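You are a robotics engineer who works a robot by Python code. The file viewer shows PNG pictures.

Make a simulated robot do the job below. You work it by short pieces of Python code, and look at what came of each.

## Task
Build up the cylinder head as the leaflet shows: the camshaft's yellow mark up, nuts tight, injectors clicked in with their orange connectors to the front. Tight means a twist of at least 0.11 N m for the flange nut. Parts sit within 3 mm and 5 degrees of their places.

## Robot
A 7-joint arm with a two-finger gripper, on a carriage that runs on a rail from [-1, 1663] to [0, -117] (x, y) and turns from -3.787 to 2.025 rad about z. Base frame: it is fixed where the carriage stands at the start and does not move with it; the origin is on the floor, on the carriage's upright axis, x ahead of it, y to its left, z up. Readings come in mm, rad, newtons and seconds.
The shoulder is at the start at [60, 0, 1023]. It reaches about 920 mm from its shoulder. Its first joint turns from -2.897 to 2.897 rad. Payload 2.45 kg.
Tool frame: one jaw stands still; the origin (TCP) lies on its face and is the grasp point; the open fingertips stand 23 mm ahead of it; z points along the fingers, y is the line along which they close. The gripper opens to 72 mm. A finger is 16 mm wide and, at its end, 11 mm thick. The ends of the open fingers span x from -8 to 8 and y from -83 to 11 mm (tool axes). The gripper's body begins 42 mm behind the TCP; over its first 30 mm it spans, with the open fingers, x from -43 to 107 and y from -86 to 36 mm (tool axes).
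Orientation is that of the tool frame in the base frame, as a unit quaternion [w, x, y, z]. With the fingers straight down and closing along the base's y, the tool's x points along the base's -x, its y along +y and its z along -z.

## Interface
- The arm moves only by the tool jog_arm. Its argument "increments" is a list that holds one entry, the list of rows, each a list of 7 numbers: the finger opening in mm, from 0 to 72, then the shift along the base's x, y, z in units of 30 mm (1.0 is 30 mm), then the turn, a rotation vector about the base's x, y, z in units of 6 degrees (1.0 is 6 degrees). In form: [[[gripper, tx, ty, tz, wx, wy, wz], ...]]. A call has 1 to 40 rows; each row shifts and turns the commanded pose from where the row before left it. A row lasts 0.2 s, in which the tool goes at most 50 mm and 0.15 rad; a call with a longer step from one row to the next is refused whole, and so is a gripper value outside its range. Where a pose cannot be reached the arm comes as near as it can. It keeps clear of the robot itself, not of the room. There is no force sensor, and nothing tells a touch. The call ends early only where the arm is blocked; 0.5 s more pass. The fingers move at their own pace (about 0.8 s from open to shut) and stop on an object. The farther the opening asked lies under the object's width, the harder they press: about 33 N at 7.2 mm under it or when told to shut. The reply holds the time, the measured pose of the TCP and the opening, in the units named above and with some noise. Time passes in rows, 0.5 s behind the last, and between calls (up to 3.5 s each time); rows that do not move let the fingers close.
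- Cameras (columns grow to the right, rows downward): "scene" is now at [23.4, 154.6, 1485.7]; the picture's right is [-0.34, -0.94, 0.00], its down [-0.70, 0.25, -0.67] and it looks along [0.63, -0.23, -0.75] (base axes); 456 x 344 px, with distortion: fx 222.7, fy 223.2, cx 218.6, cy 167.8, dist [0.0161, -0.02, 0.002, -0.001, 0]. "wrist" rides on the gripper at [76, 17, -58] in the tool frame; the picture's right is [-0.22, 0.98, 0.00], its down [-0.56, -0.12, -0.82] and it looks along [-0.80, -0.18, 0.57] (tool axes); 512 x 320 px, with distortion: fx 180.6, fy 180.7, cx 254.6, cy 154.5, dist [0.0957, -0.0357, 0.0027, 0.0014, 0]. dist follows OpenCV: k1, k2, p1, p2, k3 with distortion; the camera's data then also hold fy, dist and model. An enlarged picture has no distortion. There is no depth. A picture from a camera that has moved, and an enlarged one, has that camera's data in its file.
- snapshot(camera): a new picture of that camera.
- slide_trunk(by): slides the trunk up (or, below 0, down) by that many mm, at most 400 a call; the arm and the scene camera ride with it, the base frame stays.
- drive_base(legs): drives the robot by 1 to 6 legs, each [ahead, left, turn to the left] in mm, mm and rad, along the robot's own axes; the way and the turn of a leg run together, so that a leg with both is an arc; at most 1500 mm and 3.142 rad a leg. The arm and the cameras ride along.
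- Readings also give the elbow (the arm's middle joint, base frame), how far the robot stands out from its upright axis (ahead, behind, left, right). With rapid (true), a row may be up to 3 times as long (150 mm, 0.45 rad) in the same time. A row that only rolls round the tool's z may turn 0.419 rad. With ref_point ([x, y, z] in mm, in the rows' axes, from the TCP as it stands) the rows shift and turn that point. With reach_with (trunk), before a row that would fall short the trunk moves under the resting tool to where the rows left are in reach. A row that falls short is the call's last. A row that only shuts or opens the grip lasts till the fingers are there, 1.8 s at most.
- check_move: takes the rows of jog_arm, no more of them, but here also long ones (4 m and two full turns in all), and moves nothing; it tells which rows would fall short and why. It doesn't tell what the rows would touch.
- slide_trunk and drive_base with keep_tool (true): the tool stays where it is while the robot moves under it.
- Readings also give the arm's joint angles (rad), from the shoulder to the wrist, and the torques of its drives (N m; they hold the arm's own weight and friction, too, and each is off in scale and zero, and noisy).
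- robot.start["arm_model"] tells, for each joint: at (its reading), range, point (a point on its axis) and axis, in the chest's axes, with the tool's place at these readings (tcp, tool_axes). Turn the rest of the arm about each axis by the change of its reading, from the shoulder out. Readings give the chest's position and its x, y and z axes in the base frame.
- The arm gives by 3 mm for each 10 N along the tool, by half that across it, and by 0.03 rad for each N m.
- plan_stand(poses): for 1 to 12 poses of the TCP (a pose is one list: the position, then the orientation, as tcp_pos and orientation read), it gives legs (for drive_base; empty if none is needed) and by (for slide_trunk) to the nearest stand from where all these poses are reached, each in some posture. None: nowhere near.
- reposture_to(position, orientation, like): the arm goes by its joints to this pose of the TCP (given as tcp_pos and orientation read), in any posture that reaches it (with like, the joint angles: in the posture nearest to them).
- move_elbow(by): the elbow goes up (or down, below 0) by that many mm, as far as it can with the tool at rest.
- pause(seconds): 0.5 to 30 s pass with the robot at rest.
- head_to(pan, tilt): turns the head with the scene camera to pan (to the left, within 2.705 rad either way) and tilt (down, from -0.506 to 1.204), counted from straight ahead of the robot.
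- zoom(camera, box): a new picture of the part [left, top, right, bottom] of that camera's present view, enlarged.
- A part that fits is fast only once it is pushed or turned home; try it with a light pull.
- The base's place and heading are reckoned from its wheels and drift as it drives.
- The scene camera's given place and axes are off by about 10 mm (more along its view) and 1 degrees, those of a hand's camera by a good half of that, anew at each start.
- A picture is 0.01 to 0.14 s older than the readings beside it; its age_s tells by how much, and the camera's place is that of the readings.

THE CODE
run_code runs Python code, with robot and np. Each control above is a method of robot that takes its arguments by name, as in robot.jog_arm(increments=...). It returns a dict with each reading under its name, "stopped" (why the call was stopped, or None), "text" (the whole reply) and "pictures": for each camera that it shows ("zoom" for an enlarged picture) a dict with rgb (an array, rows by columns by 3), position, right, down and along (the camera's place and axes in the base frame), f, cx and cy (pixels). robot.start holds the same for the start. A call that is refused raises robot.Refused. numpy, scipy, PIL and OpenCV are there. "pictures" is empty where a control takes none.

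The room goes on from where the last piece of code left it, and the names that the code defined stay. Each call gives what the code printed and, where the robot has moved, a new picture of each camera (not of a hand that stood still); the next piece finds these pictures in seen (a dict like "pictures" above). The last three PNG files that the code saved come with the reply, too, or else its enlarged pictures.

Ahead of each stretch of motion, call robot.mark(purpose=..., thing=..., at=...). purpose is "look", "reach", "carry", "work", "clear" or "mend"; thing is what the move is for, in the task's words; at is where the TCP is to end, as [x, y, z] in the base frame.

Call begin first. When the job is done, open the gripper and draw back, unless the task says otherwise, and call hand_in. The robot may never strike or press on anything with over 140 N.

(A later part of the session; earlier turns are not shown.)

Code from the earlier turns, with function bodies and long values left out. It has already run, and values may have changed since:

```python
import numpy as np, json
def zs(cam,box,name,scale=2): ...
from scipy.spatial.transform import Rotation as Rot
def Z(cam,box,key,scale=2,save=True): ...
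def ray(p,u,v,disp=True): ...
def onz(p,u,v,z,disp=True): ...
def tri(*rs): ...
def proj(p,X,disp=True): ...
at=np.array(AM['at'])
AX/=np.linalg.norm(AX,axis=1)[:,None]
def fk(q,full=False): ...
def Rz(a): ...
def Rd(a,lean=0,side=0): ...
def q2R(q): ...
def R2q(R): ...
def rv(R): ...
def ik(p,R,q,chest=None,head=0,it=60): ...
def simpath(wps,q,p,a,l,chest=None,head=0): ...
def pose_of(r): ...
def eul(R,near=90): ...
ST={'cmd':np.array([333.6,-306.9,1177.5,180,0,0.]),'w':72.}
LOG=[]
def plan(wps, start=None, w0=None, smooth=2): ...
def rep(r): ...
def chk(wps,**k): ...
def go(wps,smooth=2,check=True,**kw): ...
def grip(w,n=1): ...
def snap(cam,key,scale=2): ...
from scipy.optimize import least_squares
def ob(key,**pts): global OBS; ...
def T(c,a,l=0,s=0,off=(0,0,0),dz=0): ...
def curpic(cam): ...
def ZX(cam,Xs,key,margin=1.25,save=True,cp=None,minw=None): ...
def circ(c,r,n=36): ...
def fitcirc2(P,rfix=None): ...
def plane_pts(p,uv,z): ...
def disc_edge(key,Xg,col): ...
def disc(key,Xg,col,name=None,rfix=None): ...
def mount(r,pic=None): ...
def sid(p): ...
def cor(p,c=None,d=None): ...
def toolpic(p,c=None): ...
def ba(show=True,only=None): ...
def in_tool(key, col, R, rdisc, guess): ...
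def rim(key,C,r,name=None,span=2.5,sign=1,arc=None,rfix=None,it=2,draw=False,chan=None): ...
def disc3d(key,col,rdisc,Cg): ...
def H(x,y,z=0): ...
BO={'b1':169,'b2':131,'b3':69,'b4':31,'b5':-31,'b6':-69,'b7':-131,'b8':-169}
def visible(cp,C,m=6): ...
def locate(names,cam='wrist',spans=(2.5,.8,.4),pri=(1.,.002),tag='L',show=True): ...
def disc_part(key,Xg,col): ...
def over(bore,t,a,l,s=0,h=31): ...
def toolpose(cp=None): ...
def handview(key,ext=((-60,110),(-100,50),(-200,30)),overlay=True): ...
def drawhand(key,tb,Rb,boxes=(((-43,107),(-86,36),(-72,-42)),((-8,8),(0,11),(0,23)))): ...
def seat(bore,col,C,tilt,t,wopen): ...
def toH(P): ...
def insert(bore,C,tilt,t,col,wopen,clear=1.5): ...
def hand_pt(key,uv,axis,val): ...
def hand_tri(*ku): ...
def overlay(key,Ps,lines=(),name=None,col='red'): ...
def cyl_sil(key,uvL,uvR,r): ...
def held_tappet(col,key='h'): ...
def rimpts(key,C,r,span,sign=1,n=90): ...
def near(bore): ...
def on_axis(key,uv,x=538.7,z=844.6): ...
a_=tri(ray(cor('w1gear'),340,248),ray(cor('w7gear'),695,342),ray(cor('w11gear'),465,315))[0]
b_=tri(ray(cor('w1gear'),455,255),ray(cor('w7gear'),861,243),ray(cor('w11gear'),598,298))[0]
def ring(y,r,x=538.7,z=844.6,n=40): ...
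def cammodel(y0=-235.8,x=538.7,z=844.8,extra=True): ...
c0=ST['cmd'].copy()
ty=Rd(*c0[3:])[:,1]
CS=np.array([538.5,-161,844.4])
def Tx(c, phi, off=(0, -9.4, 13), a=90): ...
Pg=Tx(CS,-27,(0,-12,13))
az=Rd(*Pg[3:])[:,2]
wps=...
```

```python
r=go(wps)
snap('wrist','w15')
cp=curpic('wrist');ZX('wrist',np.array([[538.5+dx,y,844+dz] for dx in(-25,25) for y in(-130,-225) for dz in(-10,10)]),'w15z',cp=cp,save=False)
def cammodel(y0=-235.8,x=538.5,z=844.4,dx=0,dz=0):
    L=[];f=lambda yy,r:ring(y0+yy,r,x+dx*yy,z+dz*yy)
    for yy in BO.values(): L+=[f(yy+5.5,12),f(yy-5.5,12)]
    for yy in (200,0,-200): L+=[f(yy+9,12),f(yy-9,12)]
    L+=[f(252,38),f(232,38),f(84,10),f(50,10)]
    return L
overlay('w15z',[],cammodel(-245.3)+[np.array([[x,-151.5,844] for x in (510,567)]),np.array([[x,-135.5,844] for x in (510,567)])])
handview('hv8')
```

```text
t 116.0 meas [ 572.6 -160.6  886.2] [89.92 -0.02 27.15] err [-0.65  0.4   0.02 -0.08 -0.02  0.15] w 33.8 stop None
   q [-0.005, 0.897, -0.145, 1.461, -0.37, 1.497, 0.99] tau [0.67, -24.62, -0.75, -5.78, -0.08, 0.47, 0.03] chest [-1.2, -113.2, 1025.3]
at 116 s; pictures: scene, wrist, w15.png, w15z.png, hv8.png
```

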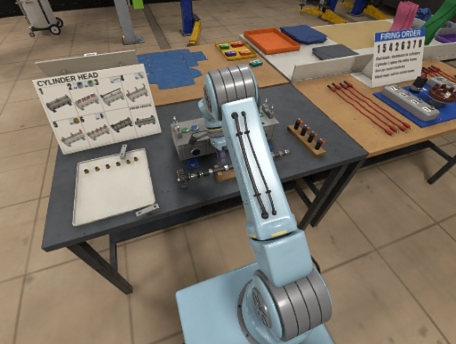

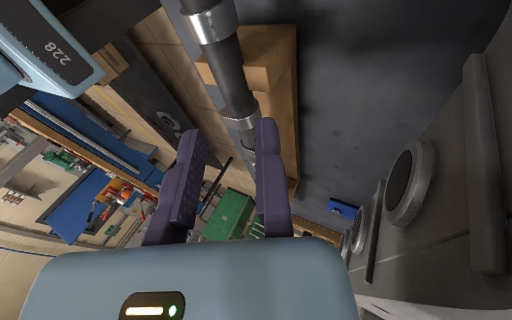

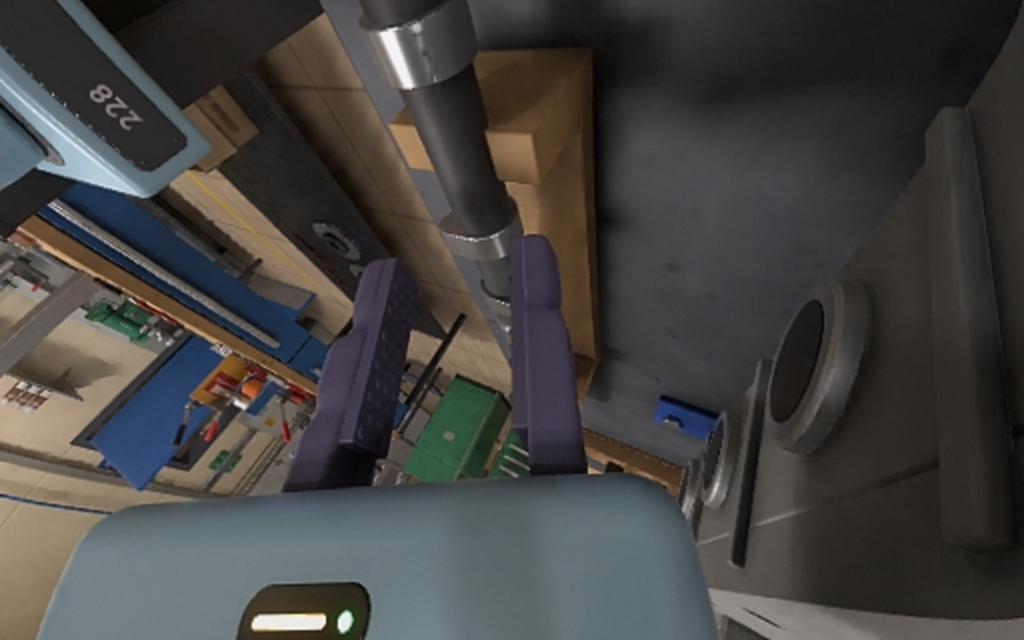

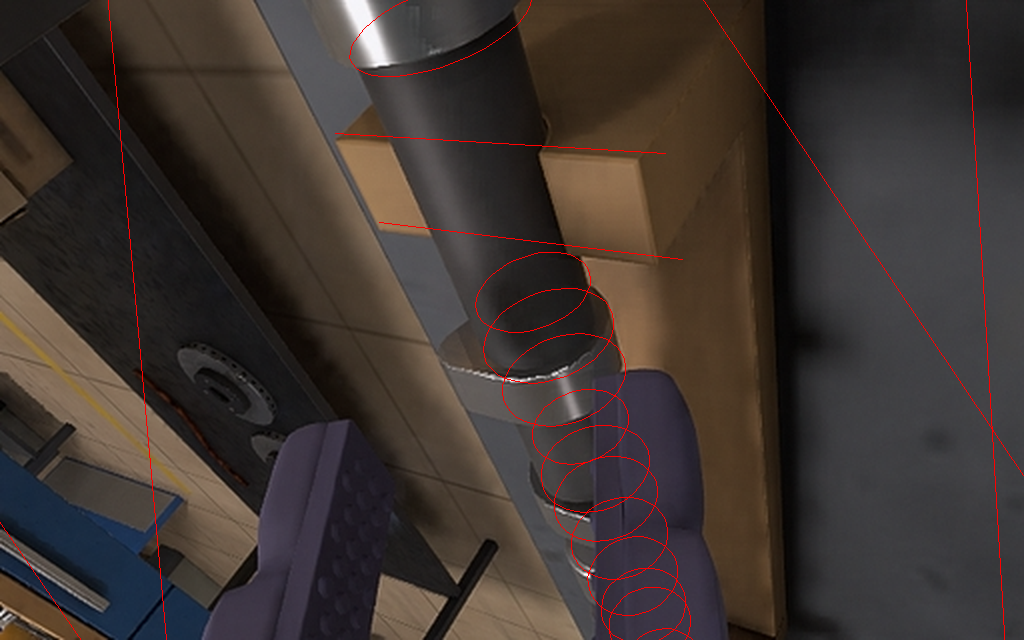

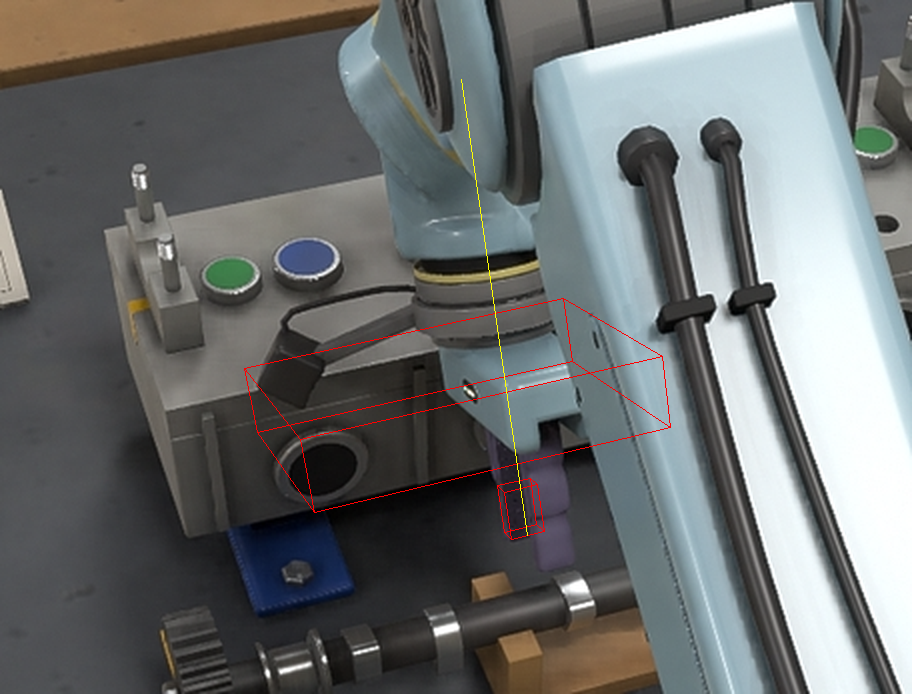

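```python
def sil_axis(key,L,Rr,z=None,r=None):
    p=cor(key);o=p['position'];an=[]
    for pts in (L,Rr):
        an.append(np.mean([np.arctan2(ray(p,*u)[1][0],-ray(p,*u)[1][2]) for u in pts]))
    m=np.mean(an);h=abs(an[1]-an[0])/2
    D=(o[2]-z)/np.cos(m) if r is None else r/np.sin(h)
    return o[0]+D*np.sin(m),o[2]-D*np.cos(m),D*np.sin(h)
print(sil_axis('w15z',[(363,72),(430,225),(475,330)],[(516,17),(541,115),(565,235)],z=844.4),toolpose()[0])
CS=np.array([538.3,-161.7,844.4])
Pg=Tx(CS,-27,(0,-12,13))
r=go([(Pg+[*(-az*15),0,0,0],34,14),(Pg,34,6)],smooth=1)
Z('wrist',[170,60,310,200],'w16',save=False);overlay('w16',[],cammodel(-245.3,538.3)[:6]+[np.array([[x,-152,844] for x in (510,567)])])
tb,Rb=toolpose();print(tb,Rb.T@(CS-tb))
```

```text
(np.float64(536.82458922061), np.float64(844.4), np.float64(10.170049431574869)) [ 572.9  -161.64  887.41]
t 117.3 meas [ 553.9 -162.   851. ] [90.08  0.02 26.83] err [-0.99 -0.3   0.46  0.08  0.02 -0.17] w 33.8 stop None
   q [-0.005, 0.922, -0.145, 1.545, -0.312, 1.358, 1.035] tau [1.12, -23.46, -1.01, -3.27, -0.2, 1.34, -0.03] chest [-0.9, -113.3, 1025.3]
[ 554.26 -162.65  851.54] [  0.96 -11.    13.6 ]
at 117 s; pictures: scene, wrist, w16.png
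```

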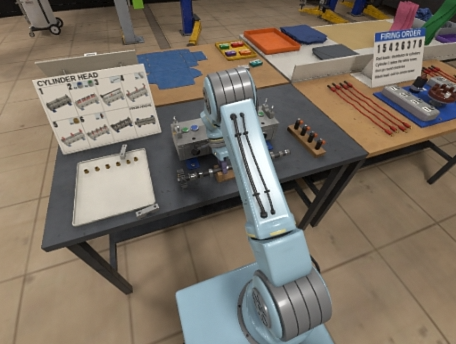

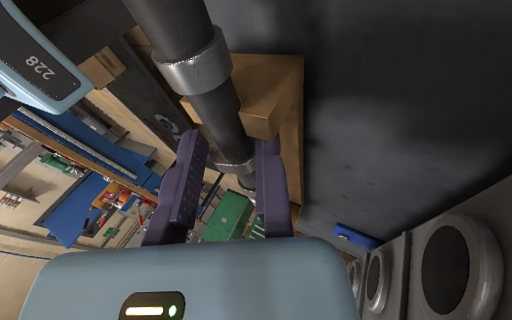

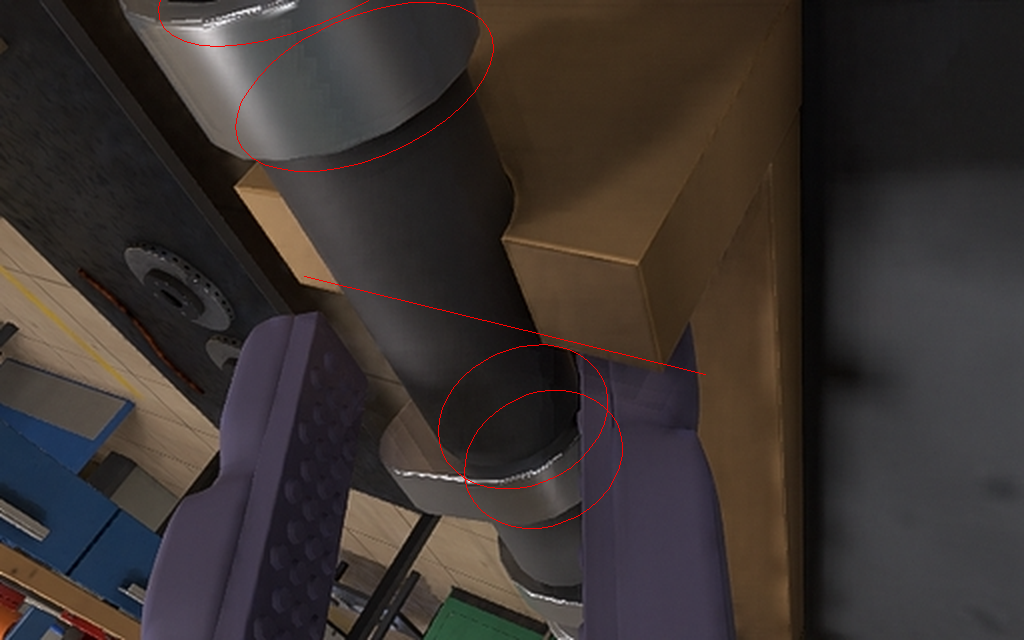

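```python
def linkR(q):
    R=np.eye(3);Rs=[]
    for i in range(7):
        R=R@Rot.from_rotvec(AX[i]*(q[i]-at[i])).as_matrix();Rs.append(R)
    return Rs
def gfeat(q):
    p,R,pts,axs=fk(q,True);Rs=linkR(q);g=np.array([0,0,1.])
    V=[pts[3]-pts[1],pts[5]-pts[3],R[:,2]*1000,R[:,0]*1000,R[:,1]*1000,Rs[5]@np.cross(AX[5],AX[6])*1000,Rs[5]@AX[5]*1000];first=[2,3,5,6,6,5,5]
    V[0]=V[0];F=np.zeros((7,len(V)))
    for k,v in enumerate(V):
        for i in range(7):
            if i<=first[k]: F[i,k]=axs[i]@np.cross(v/1000,g)
    return F
FREE=[l[1] for l in LOG[:-1]]+[robot.start]
def fitgrav(S):
    Fs=np.array([gfeat(np.array(s['joint angles'])) for s in S]);Tq=np.array([s['joint torques'] for s in S]);sig=np.array([.45,.55,.35,.4,.08,.08,.045])
    def f(x): return np.r_[(((Fs@x[:7])*(1+x[7:14])+x[14:]-Tq)/sig).ravel(),x[7:14]/.05,x[14:]/(sig*3)]
    o=least_squares(f,np.zeros(21),loss='soft_l1');res=Tq-((Fs@o.x[:7])*(1+o.x[7:14])+o.x[14:])
    print('res sd',res.std(0),o.x);return o.x,res.std(0)
GX,GS=fitgrav(FREE)
def tres(r): return np.array(r['joint torques'])-((gfeat(np.array(r['joint angles']))@GX[:7])*(1+GX[7:14])+GX[14:])
def force(r,off=(0,0,15),base=0):
    q=np.array(r['joint angles']);p,R,pts,axs=fk(q,True);P=p+R@np.array(off,float)
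    J=np.cross(axs,(P-pts)/1000);W=1/np.maximum(GS,.04);e=tres(r)-base
    F=np.linalg.lstsq(-J*W[:,None],e*W,rcond=None)[0];return F,round(float(np.linalg.norm((-J@F-e)*W)),1)
for l in LOG[-4:]: print(tres(l[1]),force(l[1]))
for off in [(0,0,15),(0,40,-90),(0,50,-140),(76,17,-58)]: print(off,force(LOG[-1][1],off))
handview('hv9');Z('wrist',[215,120,300,200],'w16b');
```

```text
res sd [0.36 0.49 0.26 0.3  0.06 0.07 0.04] [56.86 24.92  1.27  0.05 -0.16  0.07 -0.1   0.    0.03 -0.09  0.01  0.    0.01 -0.01  0.99  0.4   0.09 -0.41 -0.01  0.01  0.01]
[-0.27 -0.68  0.31  0.02  0.02  0.    0.03] (array([-0.04, -0.25, -0.58]), 1.5)
[0.11 0.04 0.62 0.12 0.01 0.07 0.02] (array([ 0.31, -0.33,  0.11]), 2.2)
[-0.32  0.56  0.19  0.26  0.03 -0.11  0.04] (array([-0.18, -0.17,  1.44]), 1.3)
[ 0.13  1.45 -0.03  2.19 -0.08  0.75 -0.02] (array([ 5.6 , -0.29,  0.38]), 0.8)
(0, 0, 15) (array([ 5.6 , -0.29,  0.38]), 0.8)
(0, 40, -90) (array([ 8.38, -0.56, -0.18]), 2.7)
(0, 50, -140) (array([10.12, -0.51,  0.36]), 5.1)
(76, 17, -58) (array([ 3.02, -1.06,  1.31]), 10.7)
at 117 s; pictures: hv9.png, w16b.png
```

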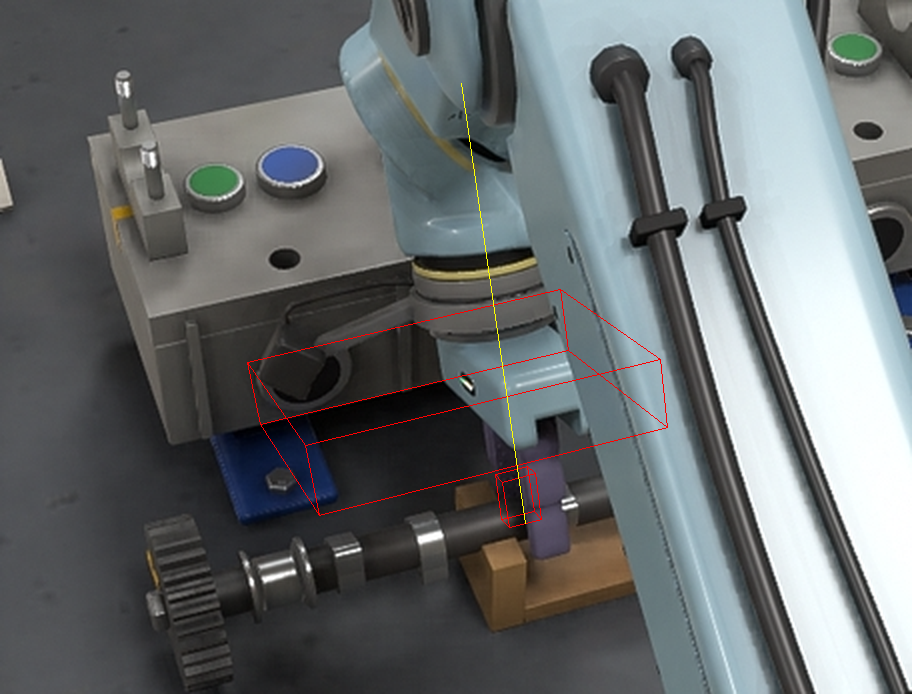

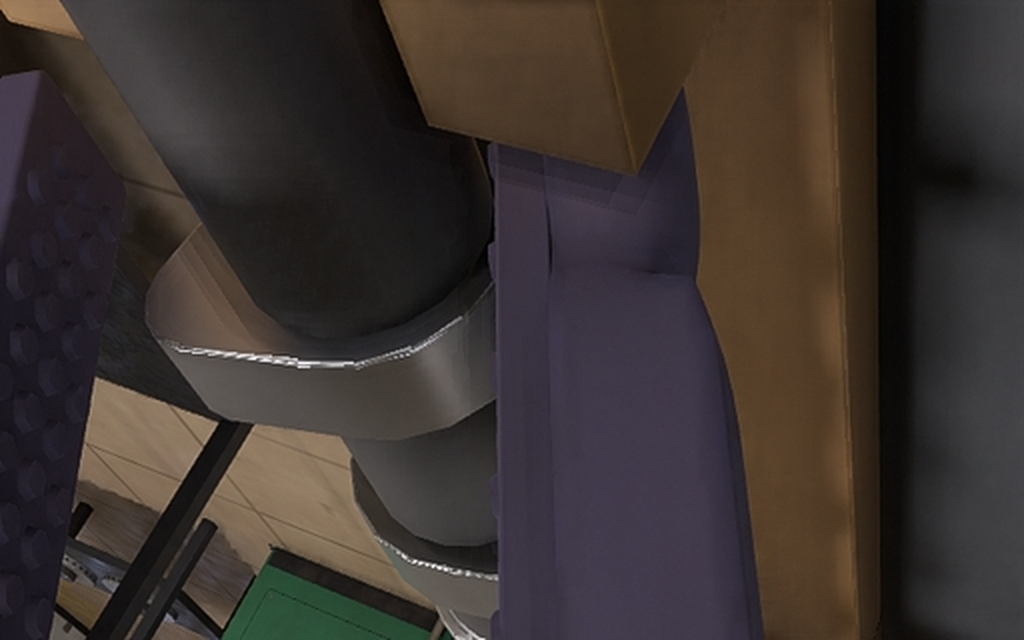

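```python
print(tri(ray(cor('w15z'),658,263),ray(cor('w16'),662,370)),tri(ray(cor('w15z'),640,158),ray(cor('w16'),640,264)))
print(sil_axis('w16',[(268,170),(340,290),(420,415)],[(472,78),(495,135),(530,315)],z=844.4))
r=go([(ST['cmd']+[0,1.2,0,0,0,0],None,2)],smooth=1);print(force(r))
```

```text
(array([ 562.44, -152.81,  844.03]), [0.49, 0.49]) (array([ 563.19, -135.86,  844.88]), [0.45, 0.45])
(np.float64(535.6580877150816), np.float64(844.4), np.float64(10.095680713646077))
t 117.8 meas [ 554.2 -161.8  851.7] [89.92 -0.02 26.99] err [-0.69 -1.3   1.16 -0.08 -0.02 -0.01] w 33.8 stop None
   q [-0.007, 0.923, -0.145, 1.545, -0.312, 1.358, 1.035] tau [-0.22, -25.37, -0.64, -4.27, 0.15, 1.08, 0.08] chest [-1.0, -113.4, 1025.3]
(array([ 2.37, -1.75, -0.92]), 3.3)
at 118 s; pictures: scene, wrist
```

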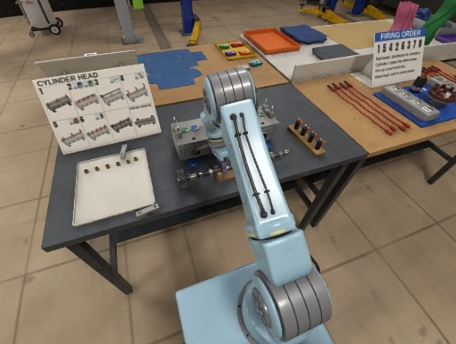

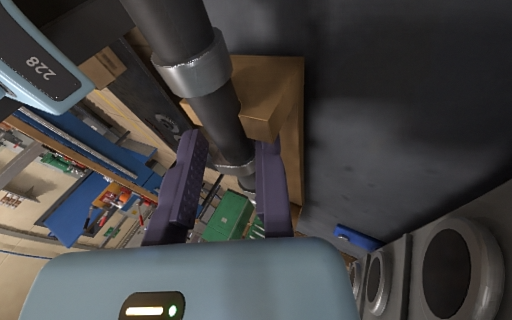

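```python
cs=curpic('scene');ZX('scene',np.array([[520,-140,830],[560,-190,880]]),'s17',cp=cs,save=False,minw=40)
tb,Rb=toolpose();print(tb)
fing=[np.array([[x,y,z] for x,y,z in [(-8,-45,0),(-8,-45,23),(8,-45,23),(8,-45,0)]])@Rb.T+tb]
overlay('s17',[],cammodel(-245.3,538.3)[4:6]+fing+[np.array([[513,-152.5,844],[563,-152.5,844]])],name='a');overlay('s17',[],name='b')
Z('wrist',[190,110,290,190],'w17');
```

```text
[ 555.57 -160.99  850.82]
at 118 s; pictures: a.png, b.png, w17.png
```

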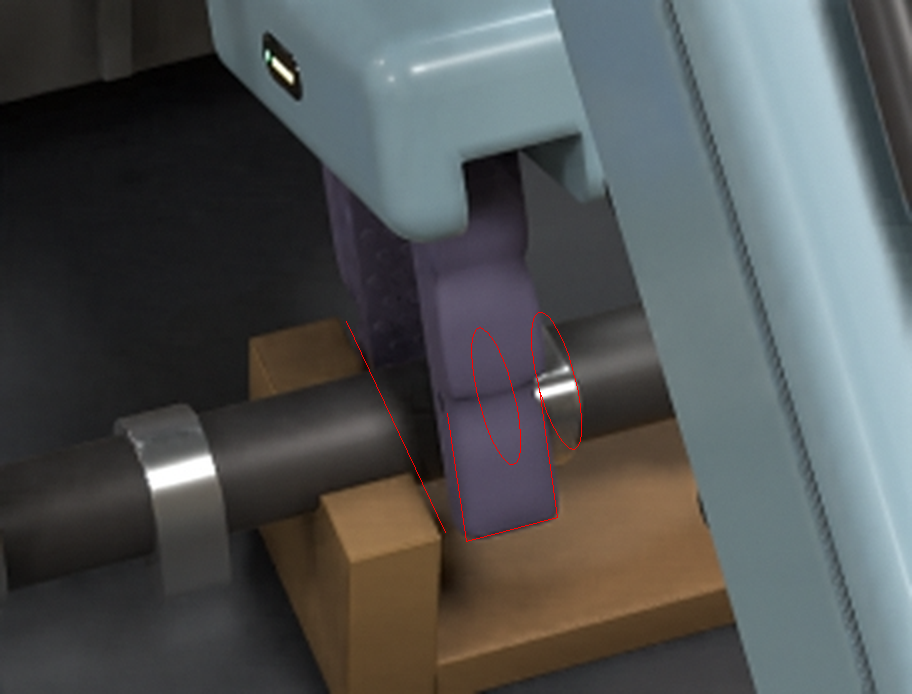

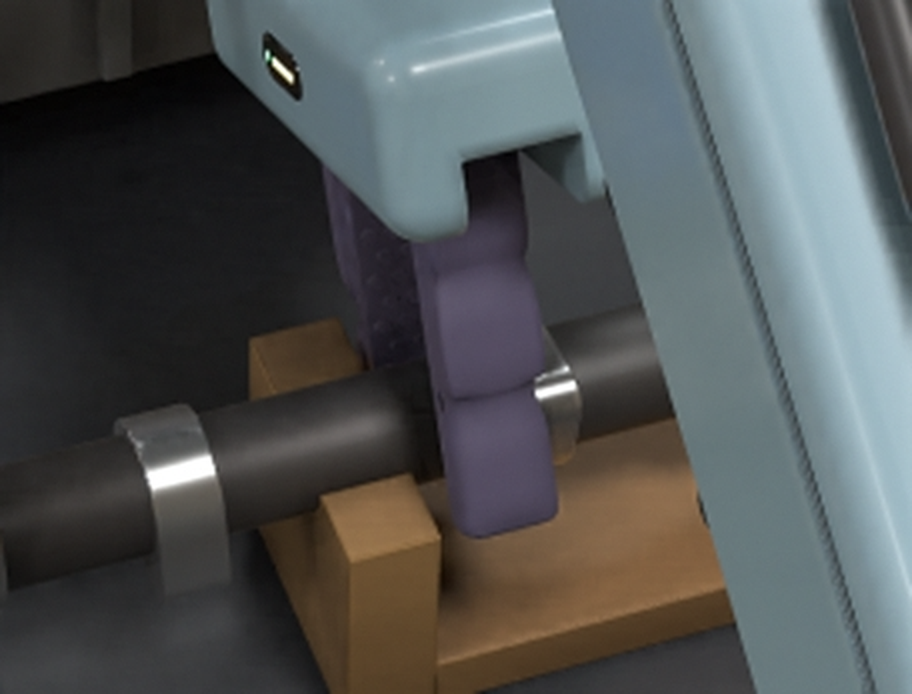

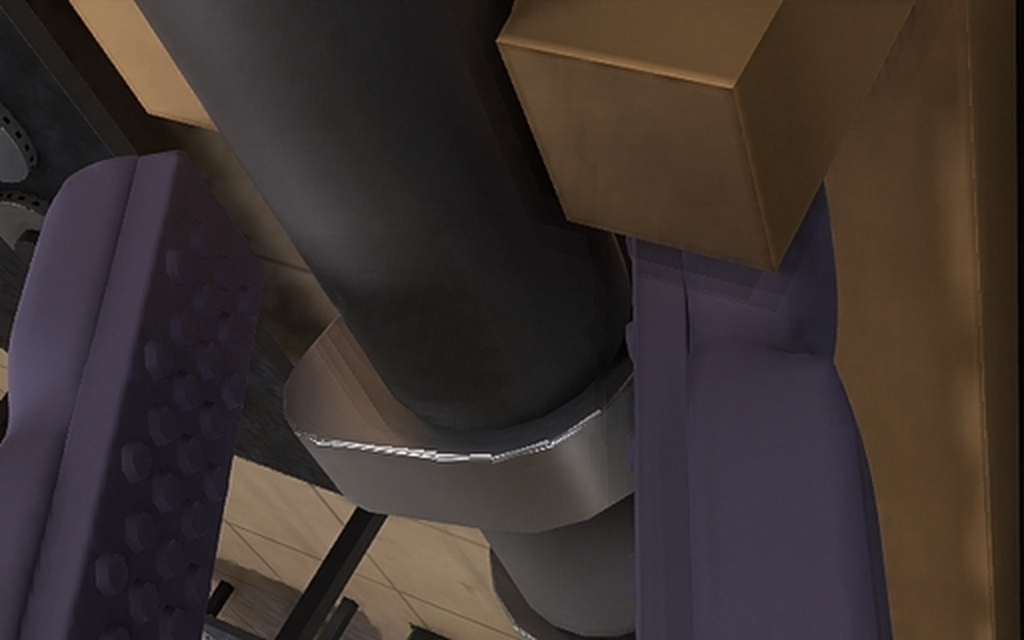

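```python
r=go([(ST['cmd']+[0,.8,0,0,0,0],None,2)],smooth=1);print(force(r))
c0=ST['cmd'].copy();ty=Rd(*c0[3:])[:,1]
r=go([(c0+[*(-ty*.7),0,0,0],20,2),(c0+[*(-ty*1.5),0,0,0],20,2)],smooth=1);print(force(r))
```

```text
t 118.1 meas [ 554.1 -161.3  851.6] [90.1  -0.06 27.07] err [-0.79 -1.6   1.06  0.1  -0.06  0.07] w 33.8 stop None
   q [-0.007, 0.923, -0.145, 1.546, -0.312, 1.358, 1.037] tau [0.66, -24.67, -0.35, -4.45, 0.09, 1.08, 0.13] chest [-1.0, -113.3, 1025.2]
(array([ 2.53, -1.46, -0.4 ]), 3.6)
t 119.3 meas [ 552.6 -160.9  850.8] [90.12 -0.14 26.99] err [-0.96 -1.2  -0.42  0.12 -0.14 -0.01] w 30.1 stop None
   q [-0.009, 0.92, -0.145, 1.553, -0.311, 1.351, 1.038] tau [0.24, -25.8, -0.54, -3.47, 0.06, 1.54, 0.04] chest [-0.8, -113.3, 1025.3]
(array([ 4.94, -1.76, -2.8 ]), 2.1)
at 119 s; pictures: scene, wrist
```

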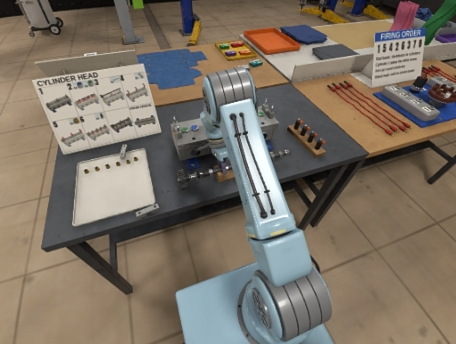

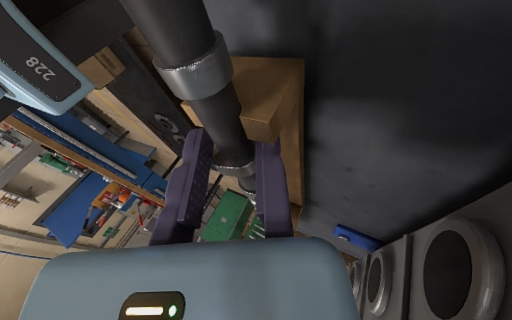

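```python
c0=ST['cmd'].copy();CSc=c0[:3]+Rd(*c0[3:])@np.array([0,-10.55,13.6]);print(CSc)
robot.mark(purpose='work',thing='camshaft',at=list(Tx(CSc+[0,-7,.8],12,(0,-11.4,13.6))[:3]))
ph=np.linspace(-27,12,8)
wps=[(Tx(CSc+[0,-7.*i/7,.8],p_,(0,-11.4,13.6)),20,10) for i,p_ in enumerate(ph)]
r=go(wps,smooth=1);print(force(r))
Z('scene',[168,150,238,200],'s18');Z('wrist',[170,60,310,200],'w18');
```

```text
[ 537.98 -159.7   843.89]
t 121.3 meas [ 544.7 -165.4  861.4] [ 90.01   0.08 -12.1 ] err [-1.61  1.3   1.04  0.01  0.08 -0.1 ] w 30.5 stop None
   q [0.098, 0.674, -0.023, 2.047, 0.122, 0.25, 1.22] tau [3.26, -21.97, -2.13, -4.66, -0.33, -0.11, -0.04] chest [-1.0, -113.0, 1025.1]
(array([ 1.86,  4.42, -3.55]), 2.6)
at 121 s; pictures: scene, wrist, s18.png, w18.png
```

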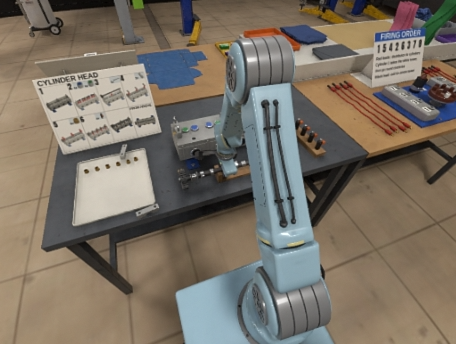

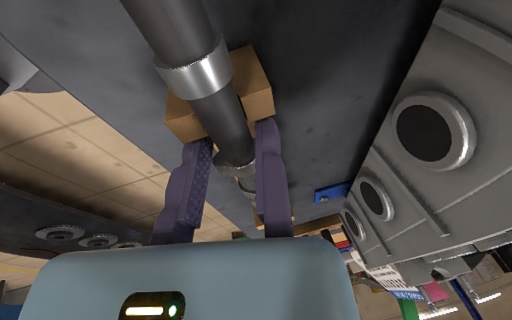

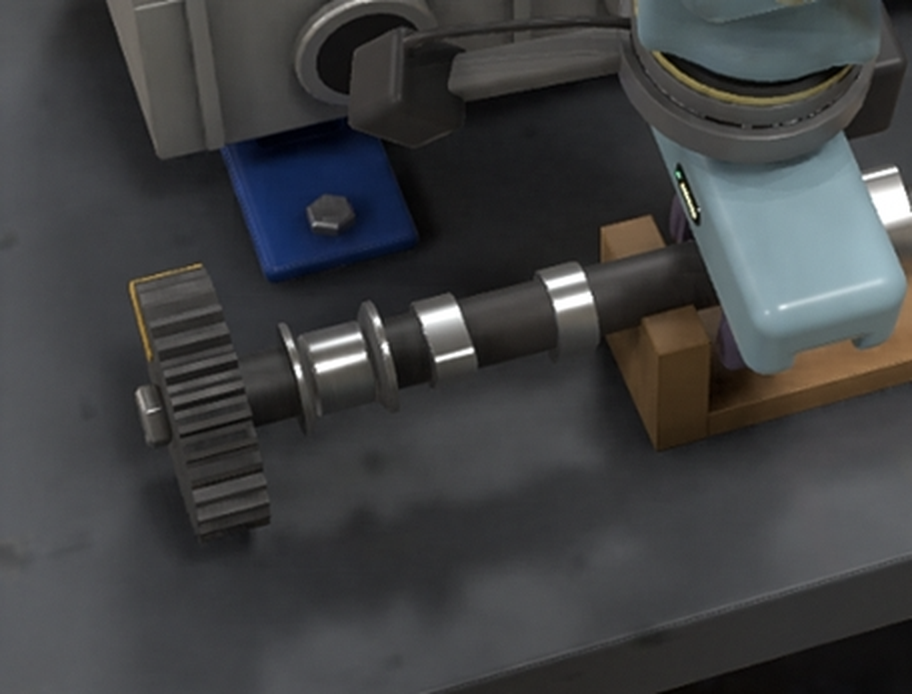

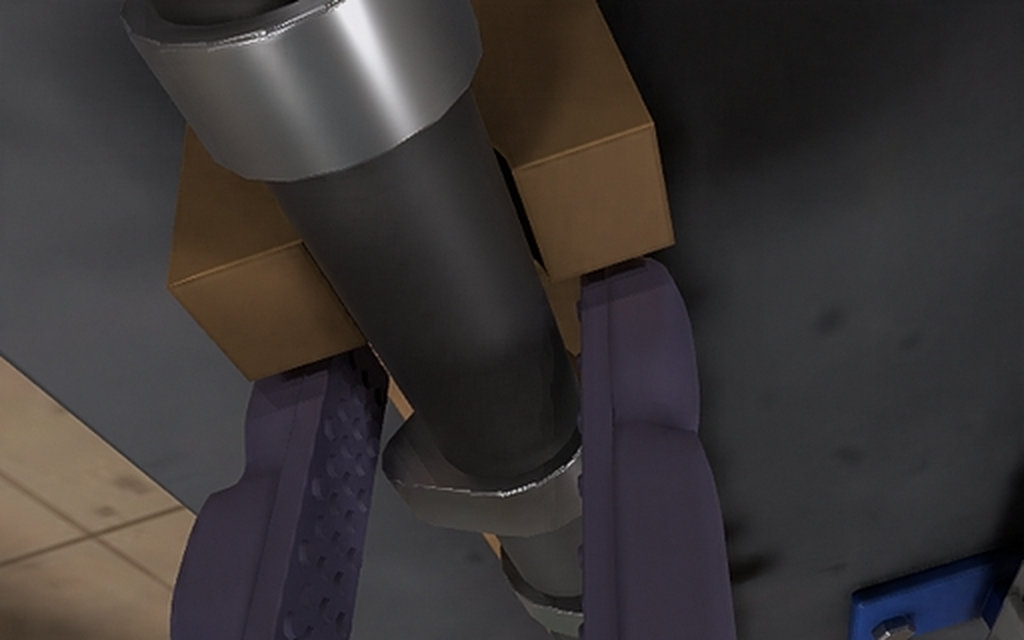

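```python
def mark_angle(key,uv,x,z,y=None,r=38.4):
    o,d=ray(cor(key),*uv);a=np.array([d[0],d[2]]);b=np.array([o[0]-x,o[2]-z])
    A=a@a;B=2*a@b;Cc=b@b-r*r;s=(-B-np.sqrt(max(0,B*B-4*A*Cc)))/(2*A);P=o+s*d
    return np.degrees(np.arctan2(P[0]-x,P[2]-z)),P
def cammodel(y0=-235.8,x=538.5,z=844.4,dx=0,dz=0,ang=None):
    L=[];f=lambda yy,r:ring(y0+yy,r,x+dx*yy,z+dz*yy)
    for yy in BO.values(): L+=[f(yy+6,12),f(yy-6,12)]
    for yy in (0,-200): L+=[f(yy+9,12),f(yy-9,12)]
    L+=[f(210.5,16),f(189.5,16),f(252,38),f(232,38)]
    if ang is not None:
        for s in(-4,4):
            a=np.radians(ang);u=np.array([np.sin(a),0,np.cos(a)]);v=np.array([np.cos(a),0,-np.sin(a)])
            c=np.array([x+dx*242,y0,z+dz*242])+s*v
            L.append(np.array([c+u*16+[0,252.3,0],c+u*38.4+[0,252.3,0],c+u*38.4+[0,232,0]]))
    return L
overlay('s18',[],cammodel(-249.5,537,845,ang=50),name='a');overlay('w18',[],cammodel(-249.5,537,845)[2:8],name='b');overlay('w11gear',[],cammodel(-245.3,538.6,845.3,ang=88.3)[-6:],name='c')
```

```text
at 121 s; pictures: a.png, b.png, c.png
```

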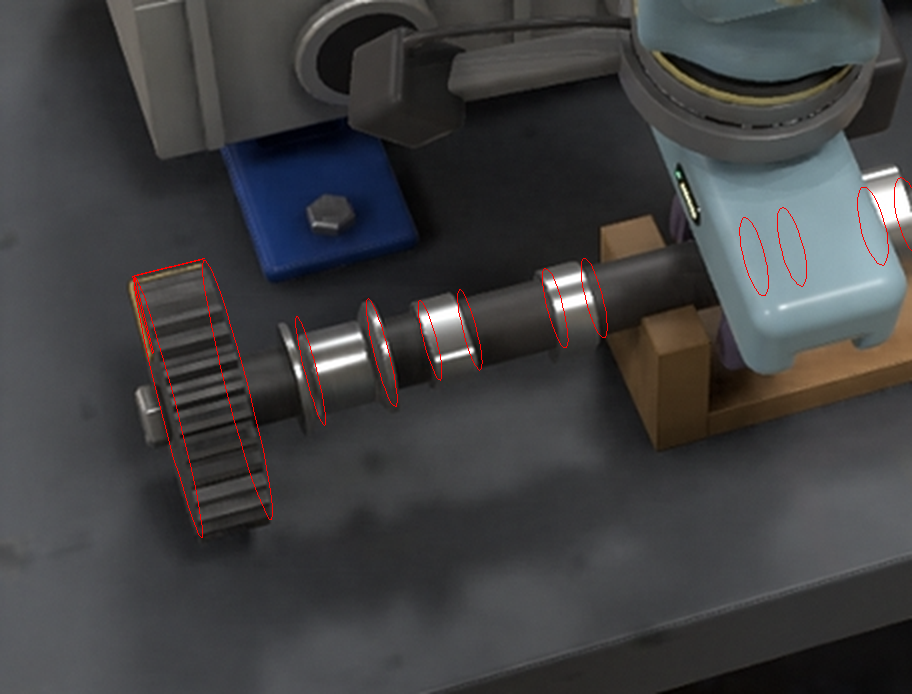

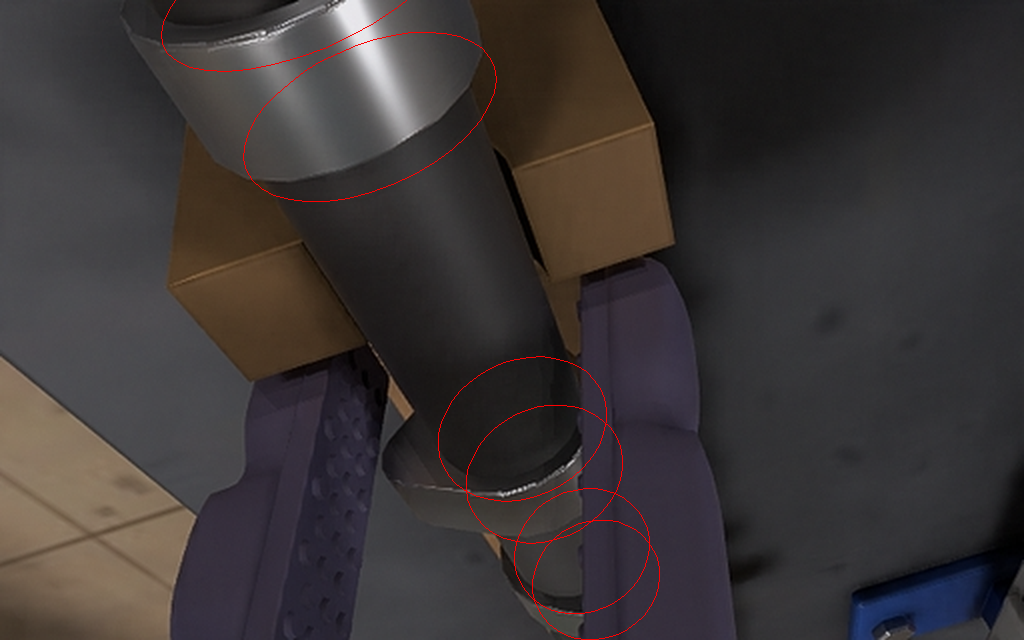

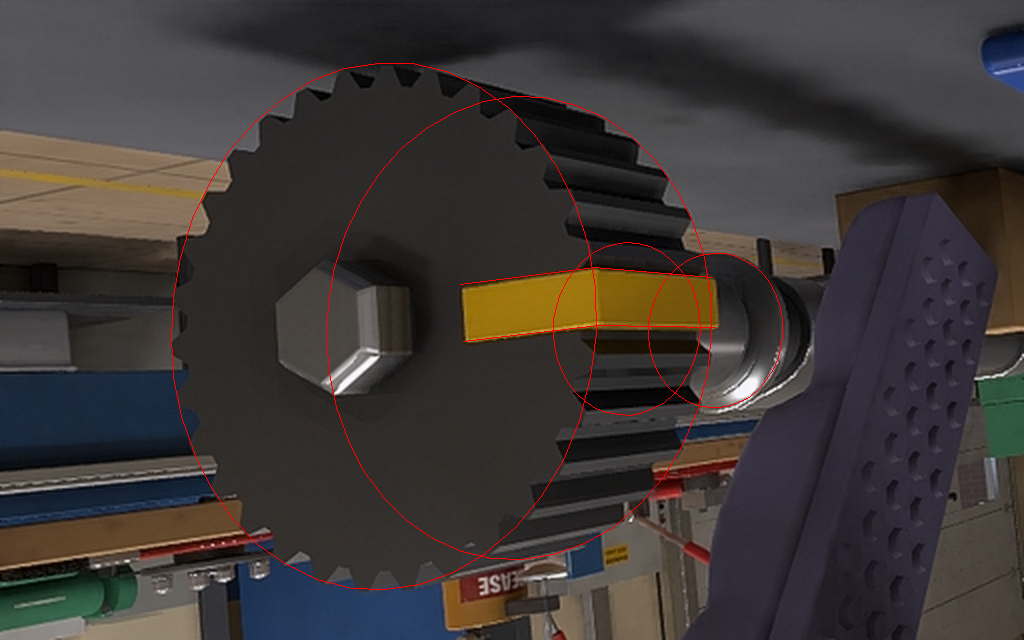

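```python
CS2=np.array([537.8,-162.3,844.0])
robot.mark(purpose='reach',thing='camshaft',at=list(Tx(CS2,-27,(0,-9.6,13.6))[:3]))
grip(38)
wps=[(Tx(CS2+[0,-2,0],12,(0,-13.5,13.6)),38,4)]+[(Tx(CS2,p_,(0,-13.5,13.6)),38 if p_>0 else 28,10) for p_ in np.linspace(5,-27,6)]+[(Tx(CS2,-27,(0,-11,13.6)),28,3)]
r=go(wps,smooth=1);print(force(r))
Z('wrist',[170,60,310,200],'w19',save=False);overlay('w19',[],cammodel(-248.2,537.8,844)[2:6]+[ring(-162,10,537.8,844),ring(-140,10,537.8,844)])
print(toolpose()[0])
```

```text
t 121.9 meas [ 545.9 -166.6  861.5] [ 90.01   0.08 -12.1 ] err [-0.41  0.1   1.14  0.01  0.08 -0.1 ] w 38.3 stop None
   q [0.103, 0.672, -0.019, 2.047, 0.12, 0.25, 1.215] tau [1.99, -19.83, -0.84, -4.1, -0.17, 0.27, -0.05] chest [-1.1, -113.2, 1025.3]
t 123.9 meas [ 553.4 -163.4  853.3] [89.92 -0.02 26.99] err [-0.38 -1.1   2.18 -0.08 -0.02 -0.01] w 28.0 stop None
   q [-0.003, 0.918, -0.145, 1.552, -0.312, 1.356, 1.035] tau [1.52, -25.64, -1.13, -5.25, -0.05, 0.55, 0.05] chest [-0.8, -114.1, 1023.9]
(array([-0.23,  0.06, -0.38]), 3.0)
[ 553.25 -162.99  852.24]
at 124 s; pictures: scene, wrist, w19.png
```

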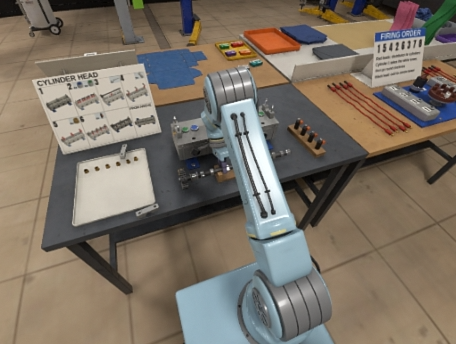

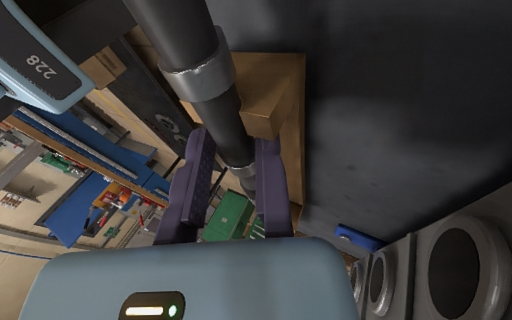

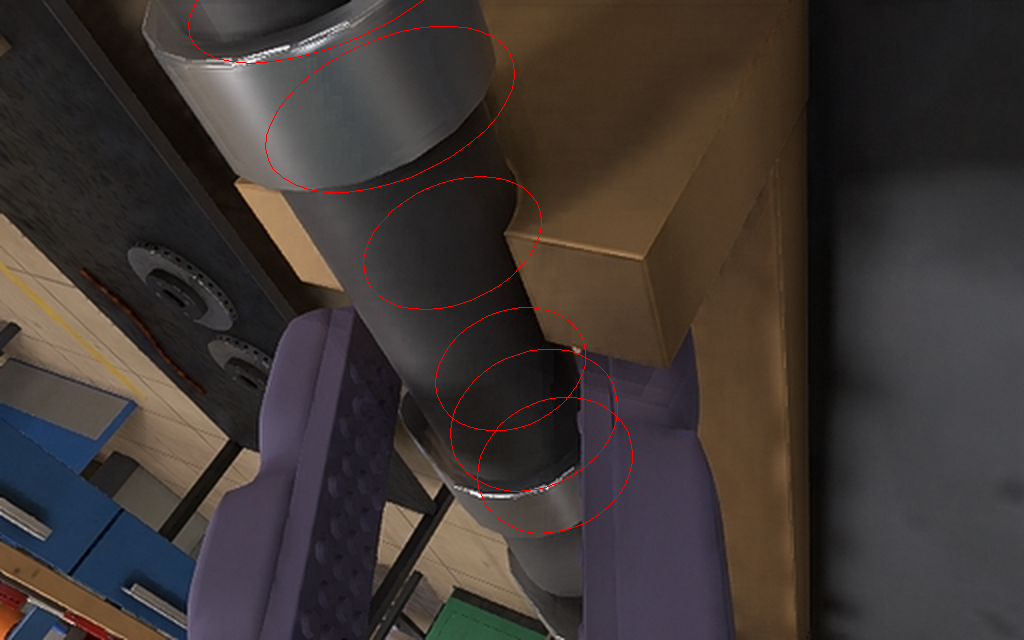

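```python
c0=ST['cmd'].copy();ty=Rd(*c0[3:])[:,1]
r=go([(c0+[*(-ty*1.),0,0,0],8,2),(c0+[*(-ty*1.),0,0,0],8,2)],smooth=1);print(force(r))
assert r['width']<23.5
robot.mark(purpose='carry',thing='camshaft',at=[725,-150,958])
c0=ST['cmd'].copy()
r=go([(c0+[0,0,9,0,0,0],None,3)],smooth=1);print(force(r),tres(r))
Z('scene',[168,128,298,205],'s20',save=False);overlay('s20',[],cammodel(-248.2,537.5,851,ang=49))
```

```text
t 124.9 meas [ 551.6 -163.1  853.4] [89.96 -0.18 27.15] err [-1.28 -0.8   1.82 -0.04 -0.18  0.15] w 20.5 stop None
   q [-0.003, 0.915, -0.145, 1.555, -0.314, 1.356, 1.035] tau [-0.59, -25.37, -0.66, -6.7, 0.17, 0.17, -0.06] chest [-1.1, -114.2, 1023.9]
(array([-3.68, -1.16,  0.45]), 2.9)
t 126.0 meas [ 552.4 -162.9  856.1] [89.89  0.47 26.66] err [-0.48 -0.6  -4.48 -0.11  0.47 -0.34] w 20.5 stop None
   q [-0.003, 0.902, -0.141, 1.564, -0.307, 1.353, 1.031] tau [0.95, -32.59, -2.33, -7.54, -0.58, 1.94, 0.11] chest [1.6, -112.8, 1023.1]
(array([  1.82,   1.06, -17.86]), 3.7) [-0.04 -7.93 -1.4  -2.07 -0.47  1.35  0.12]
at 126 s; pictures: scene, wrist, s20.png
```

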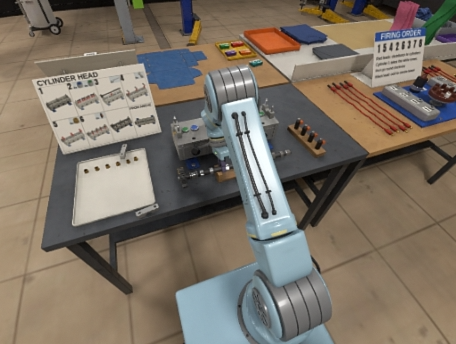

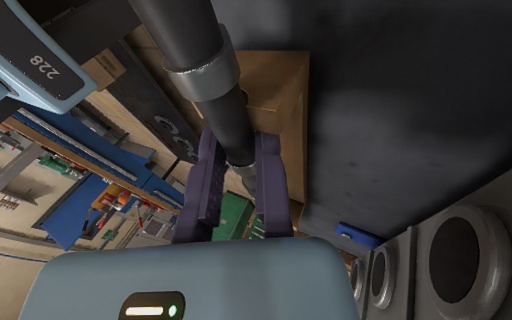

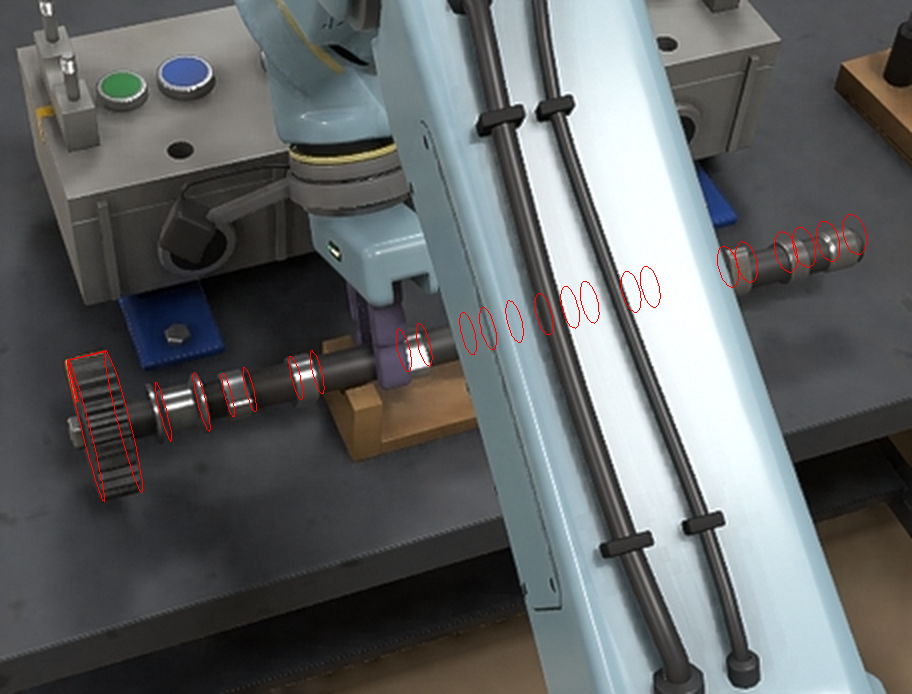

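```python
def wrench(r,off=(0,-10,13.6),base=0,sM=1.):
    q=np.array(r['joint angles']);p,R,pts,axs=fk(q,True);P=p+R@np.array(off,float)
    J=np.c_[np.cross(axs,(P-pts)/1000),axs];W=1/np.maximum(GS,.04);e=tres(r)-base
    A=np.r_[-J*W[:,None],np.c_[np.zeros((3,3)),np.eye(3)/sM]];x=np.linalg.lstsq(A,np.r_[e*W,0,0,0],rcond=None)[0];return x
print(wrench(r))
c0=ST['cmd'].copy()
r=go([(c0+[0,0,10,0,0,0],None,4)],smooth=1);print(force(r),wrench(r))
Z('scene',[168,128,298,205],'s21',save=False);overlay('s21',[],cammodel(-248.2,537.5,858,ang=49))
Z('wrist',[170,60,310,200],'w21')
```

```text
[  0.45   0.55 -17.32   0.24  -0.15   0.02]
t 127.9 meas [ 551.6 -162.   871.1] [89.84 -0.04 27.33] err [-1.28  0.3   0.52 -0.16 -0.04  0.33] w 20.5 stop None
   q [-0.009, 0.881, -0.15, 1.56, -0.33, 1.398, 1.019] tau [1.16, -33.33, -1.98, -8.0, -0.38, 1.85, 0.19] chest [1.5, -112.8, 1023.2]
(array([  0.58,   0.21, -18.22]), 5.1) [  1.22  -0.02 -18.17   0.19   0.35   0.12]
at 128 s; pictures: scene, wrist, s21.png, w21.png
```

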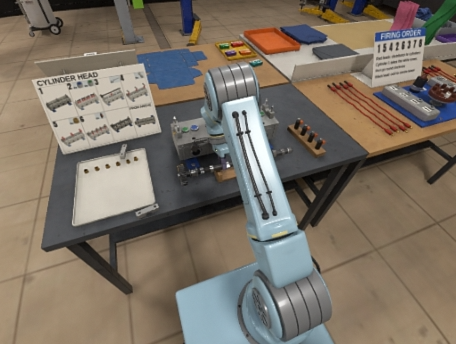

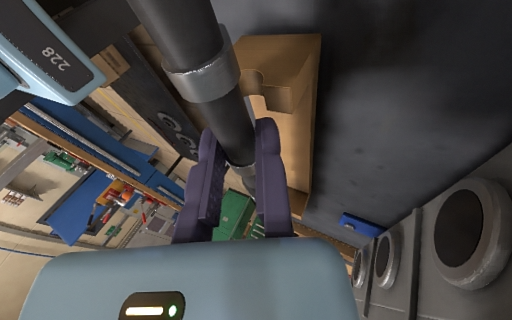

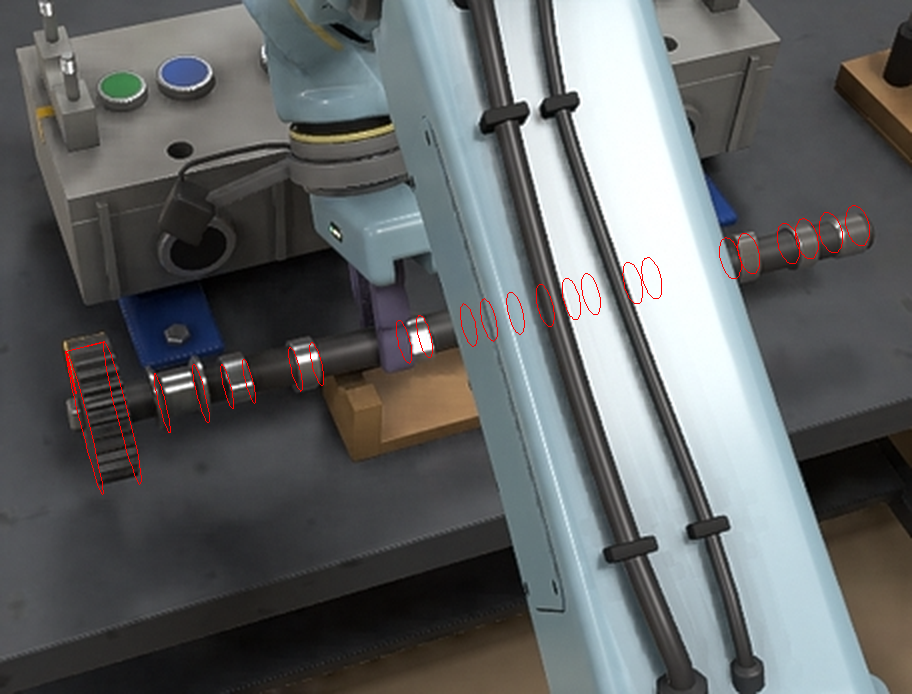

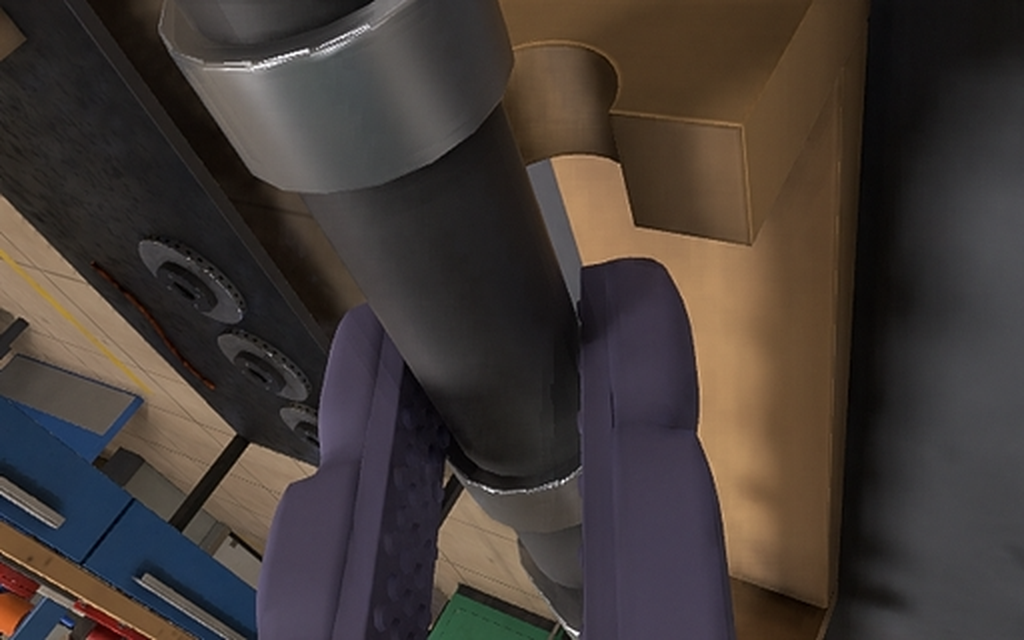

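```python
OFFC=(0,-10.3,13.0)
c0=ST['cmd'].copy();Cn=c0[:3]+Rd(*c0[3:])@np.array(OFFC);print(Cn)
wps=[(Tx([538,-160,905],-27,OFFC),None,16),(Tx([548,-155,985],-18,OFFC),None,22),(Tx([590,-151,1008],-5,OFFC),None,22),(Tx([690,-150,1008],17,OFFC),None,22),(Tx([721,-150,1000],22,OFFC),None,16)]
print(chk(wps,smooth=4))
r=go(wps,smooth=4);print(force(r),wrench(r))
Z('scene',[160,75,290,173],'s22',save=False);overlay('s22',[],cammodel(-235.8,720.9,1000,ang=0))
snap('wrist','w22');
```

```text
[ 537.81 -162.3   863.67]
('every row is in reach', 20)
t 132.5 meas [ 724.9 -149.6 1016.6] [ 89.94   0.09 -21.76] err [-0.78  0.4   0.69 -0.06  0.09  0.24] w 20.5 stop None
   q [-0.012, 0.714, -0.129, 1.358, -0.037, 0.813, 1.18] tau [1.35, -35.61, -1.18, -14.08, -0.06, -1.19, -0.07] chest [1.7, -112.8, 1023.2]
(array([ -0.01,   0.79, -15.97]), 3.5) [  0.88   0.25 -16.09   0.16   0.27  -0.04]
at 132 s; pictures: scene, wrist, s22.png, w22.png
```

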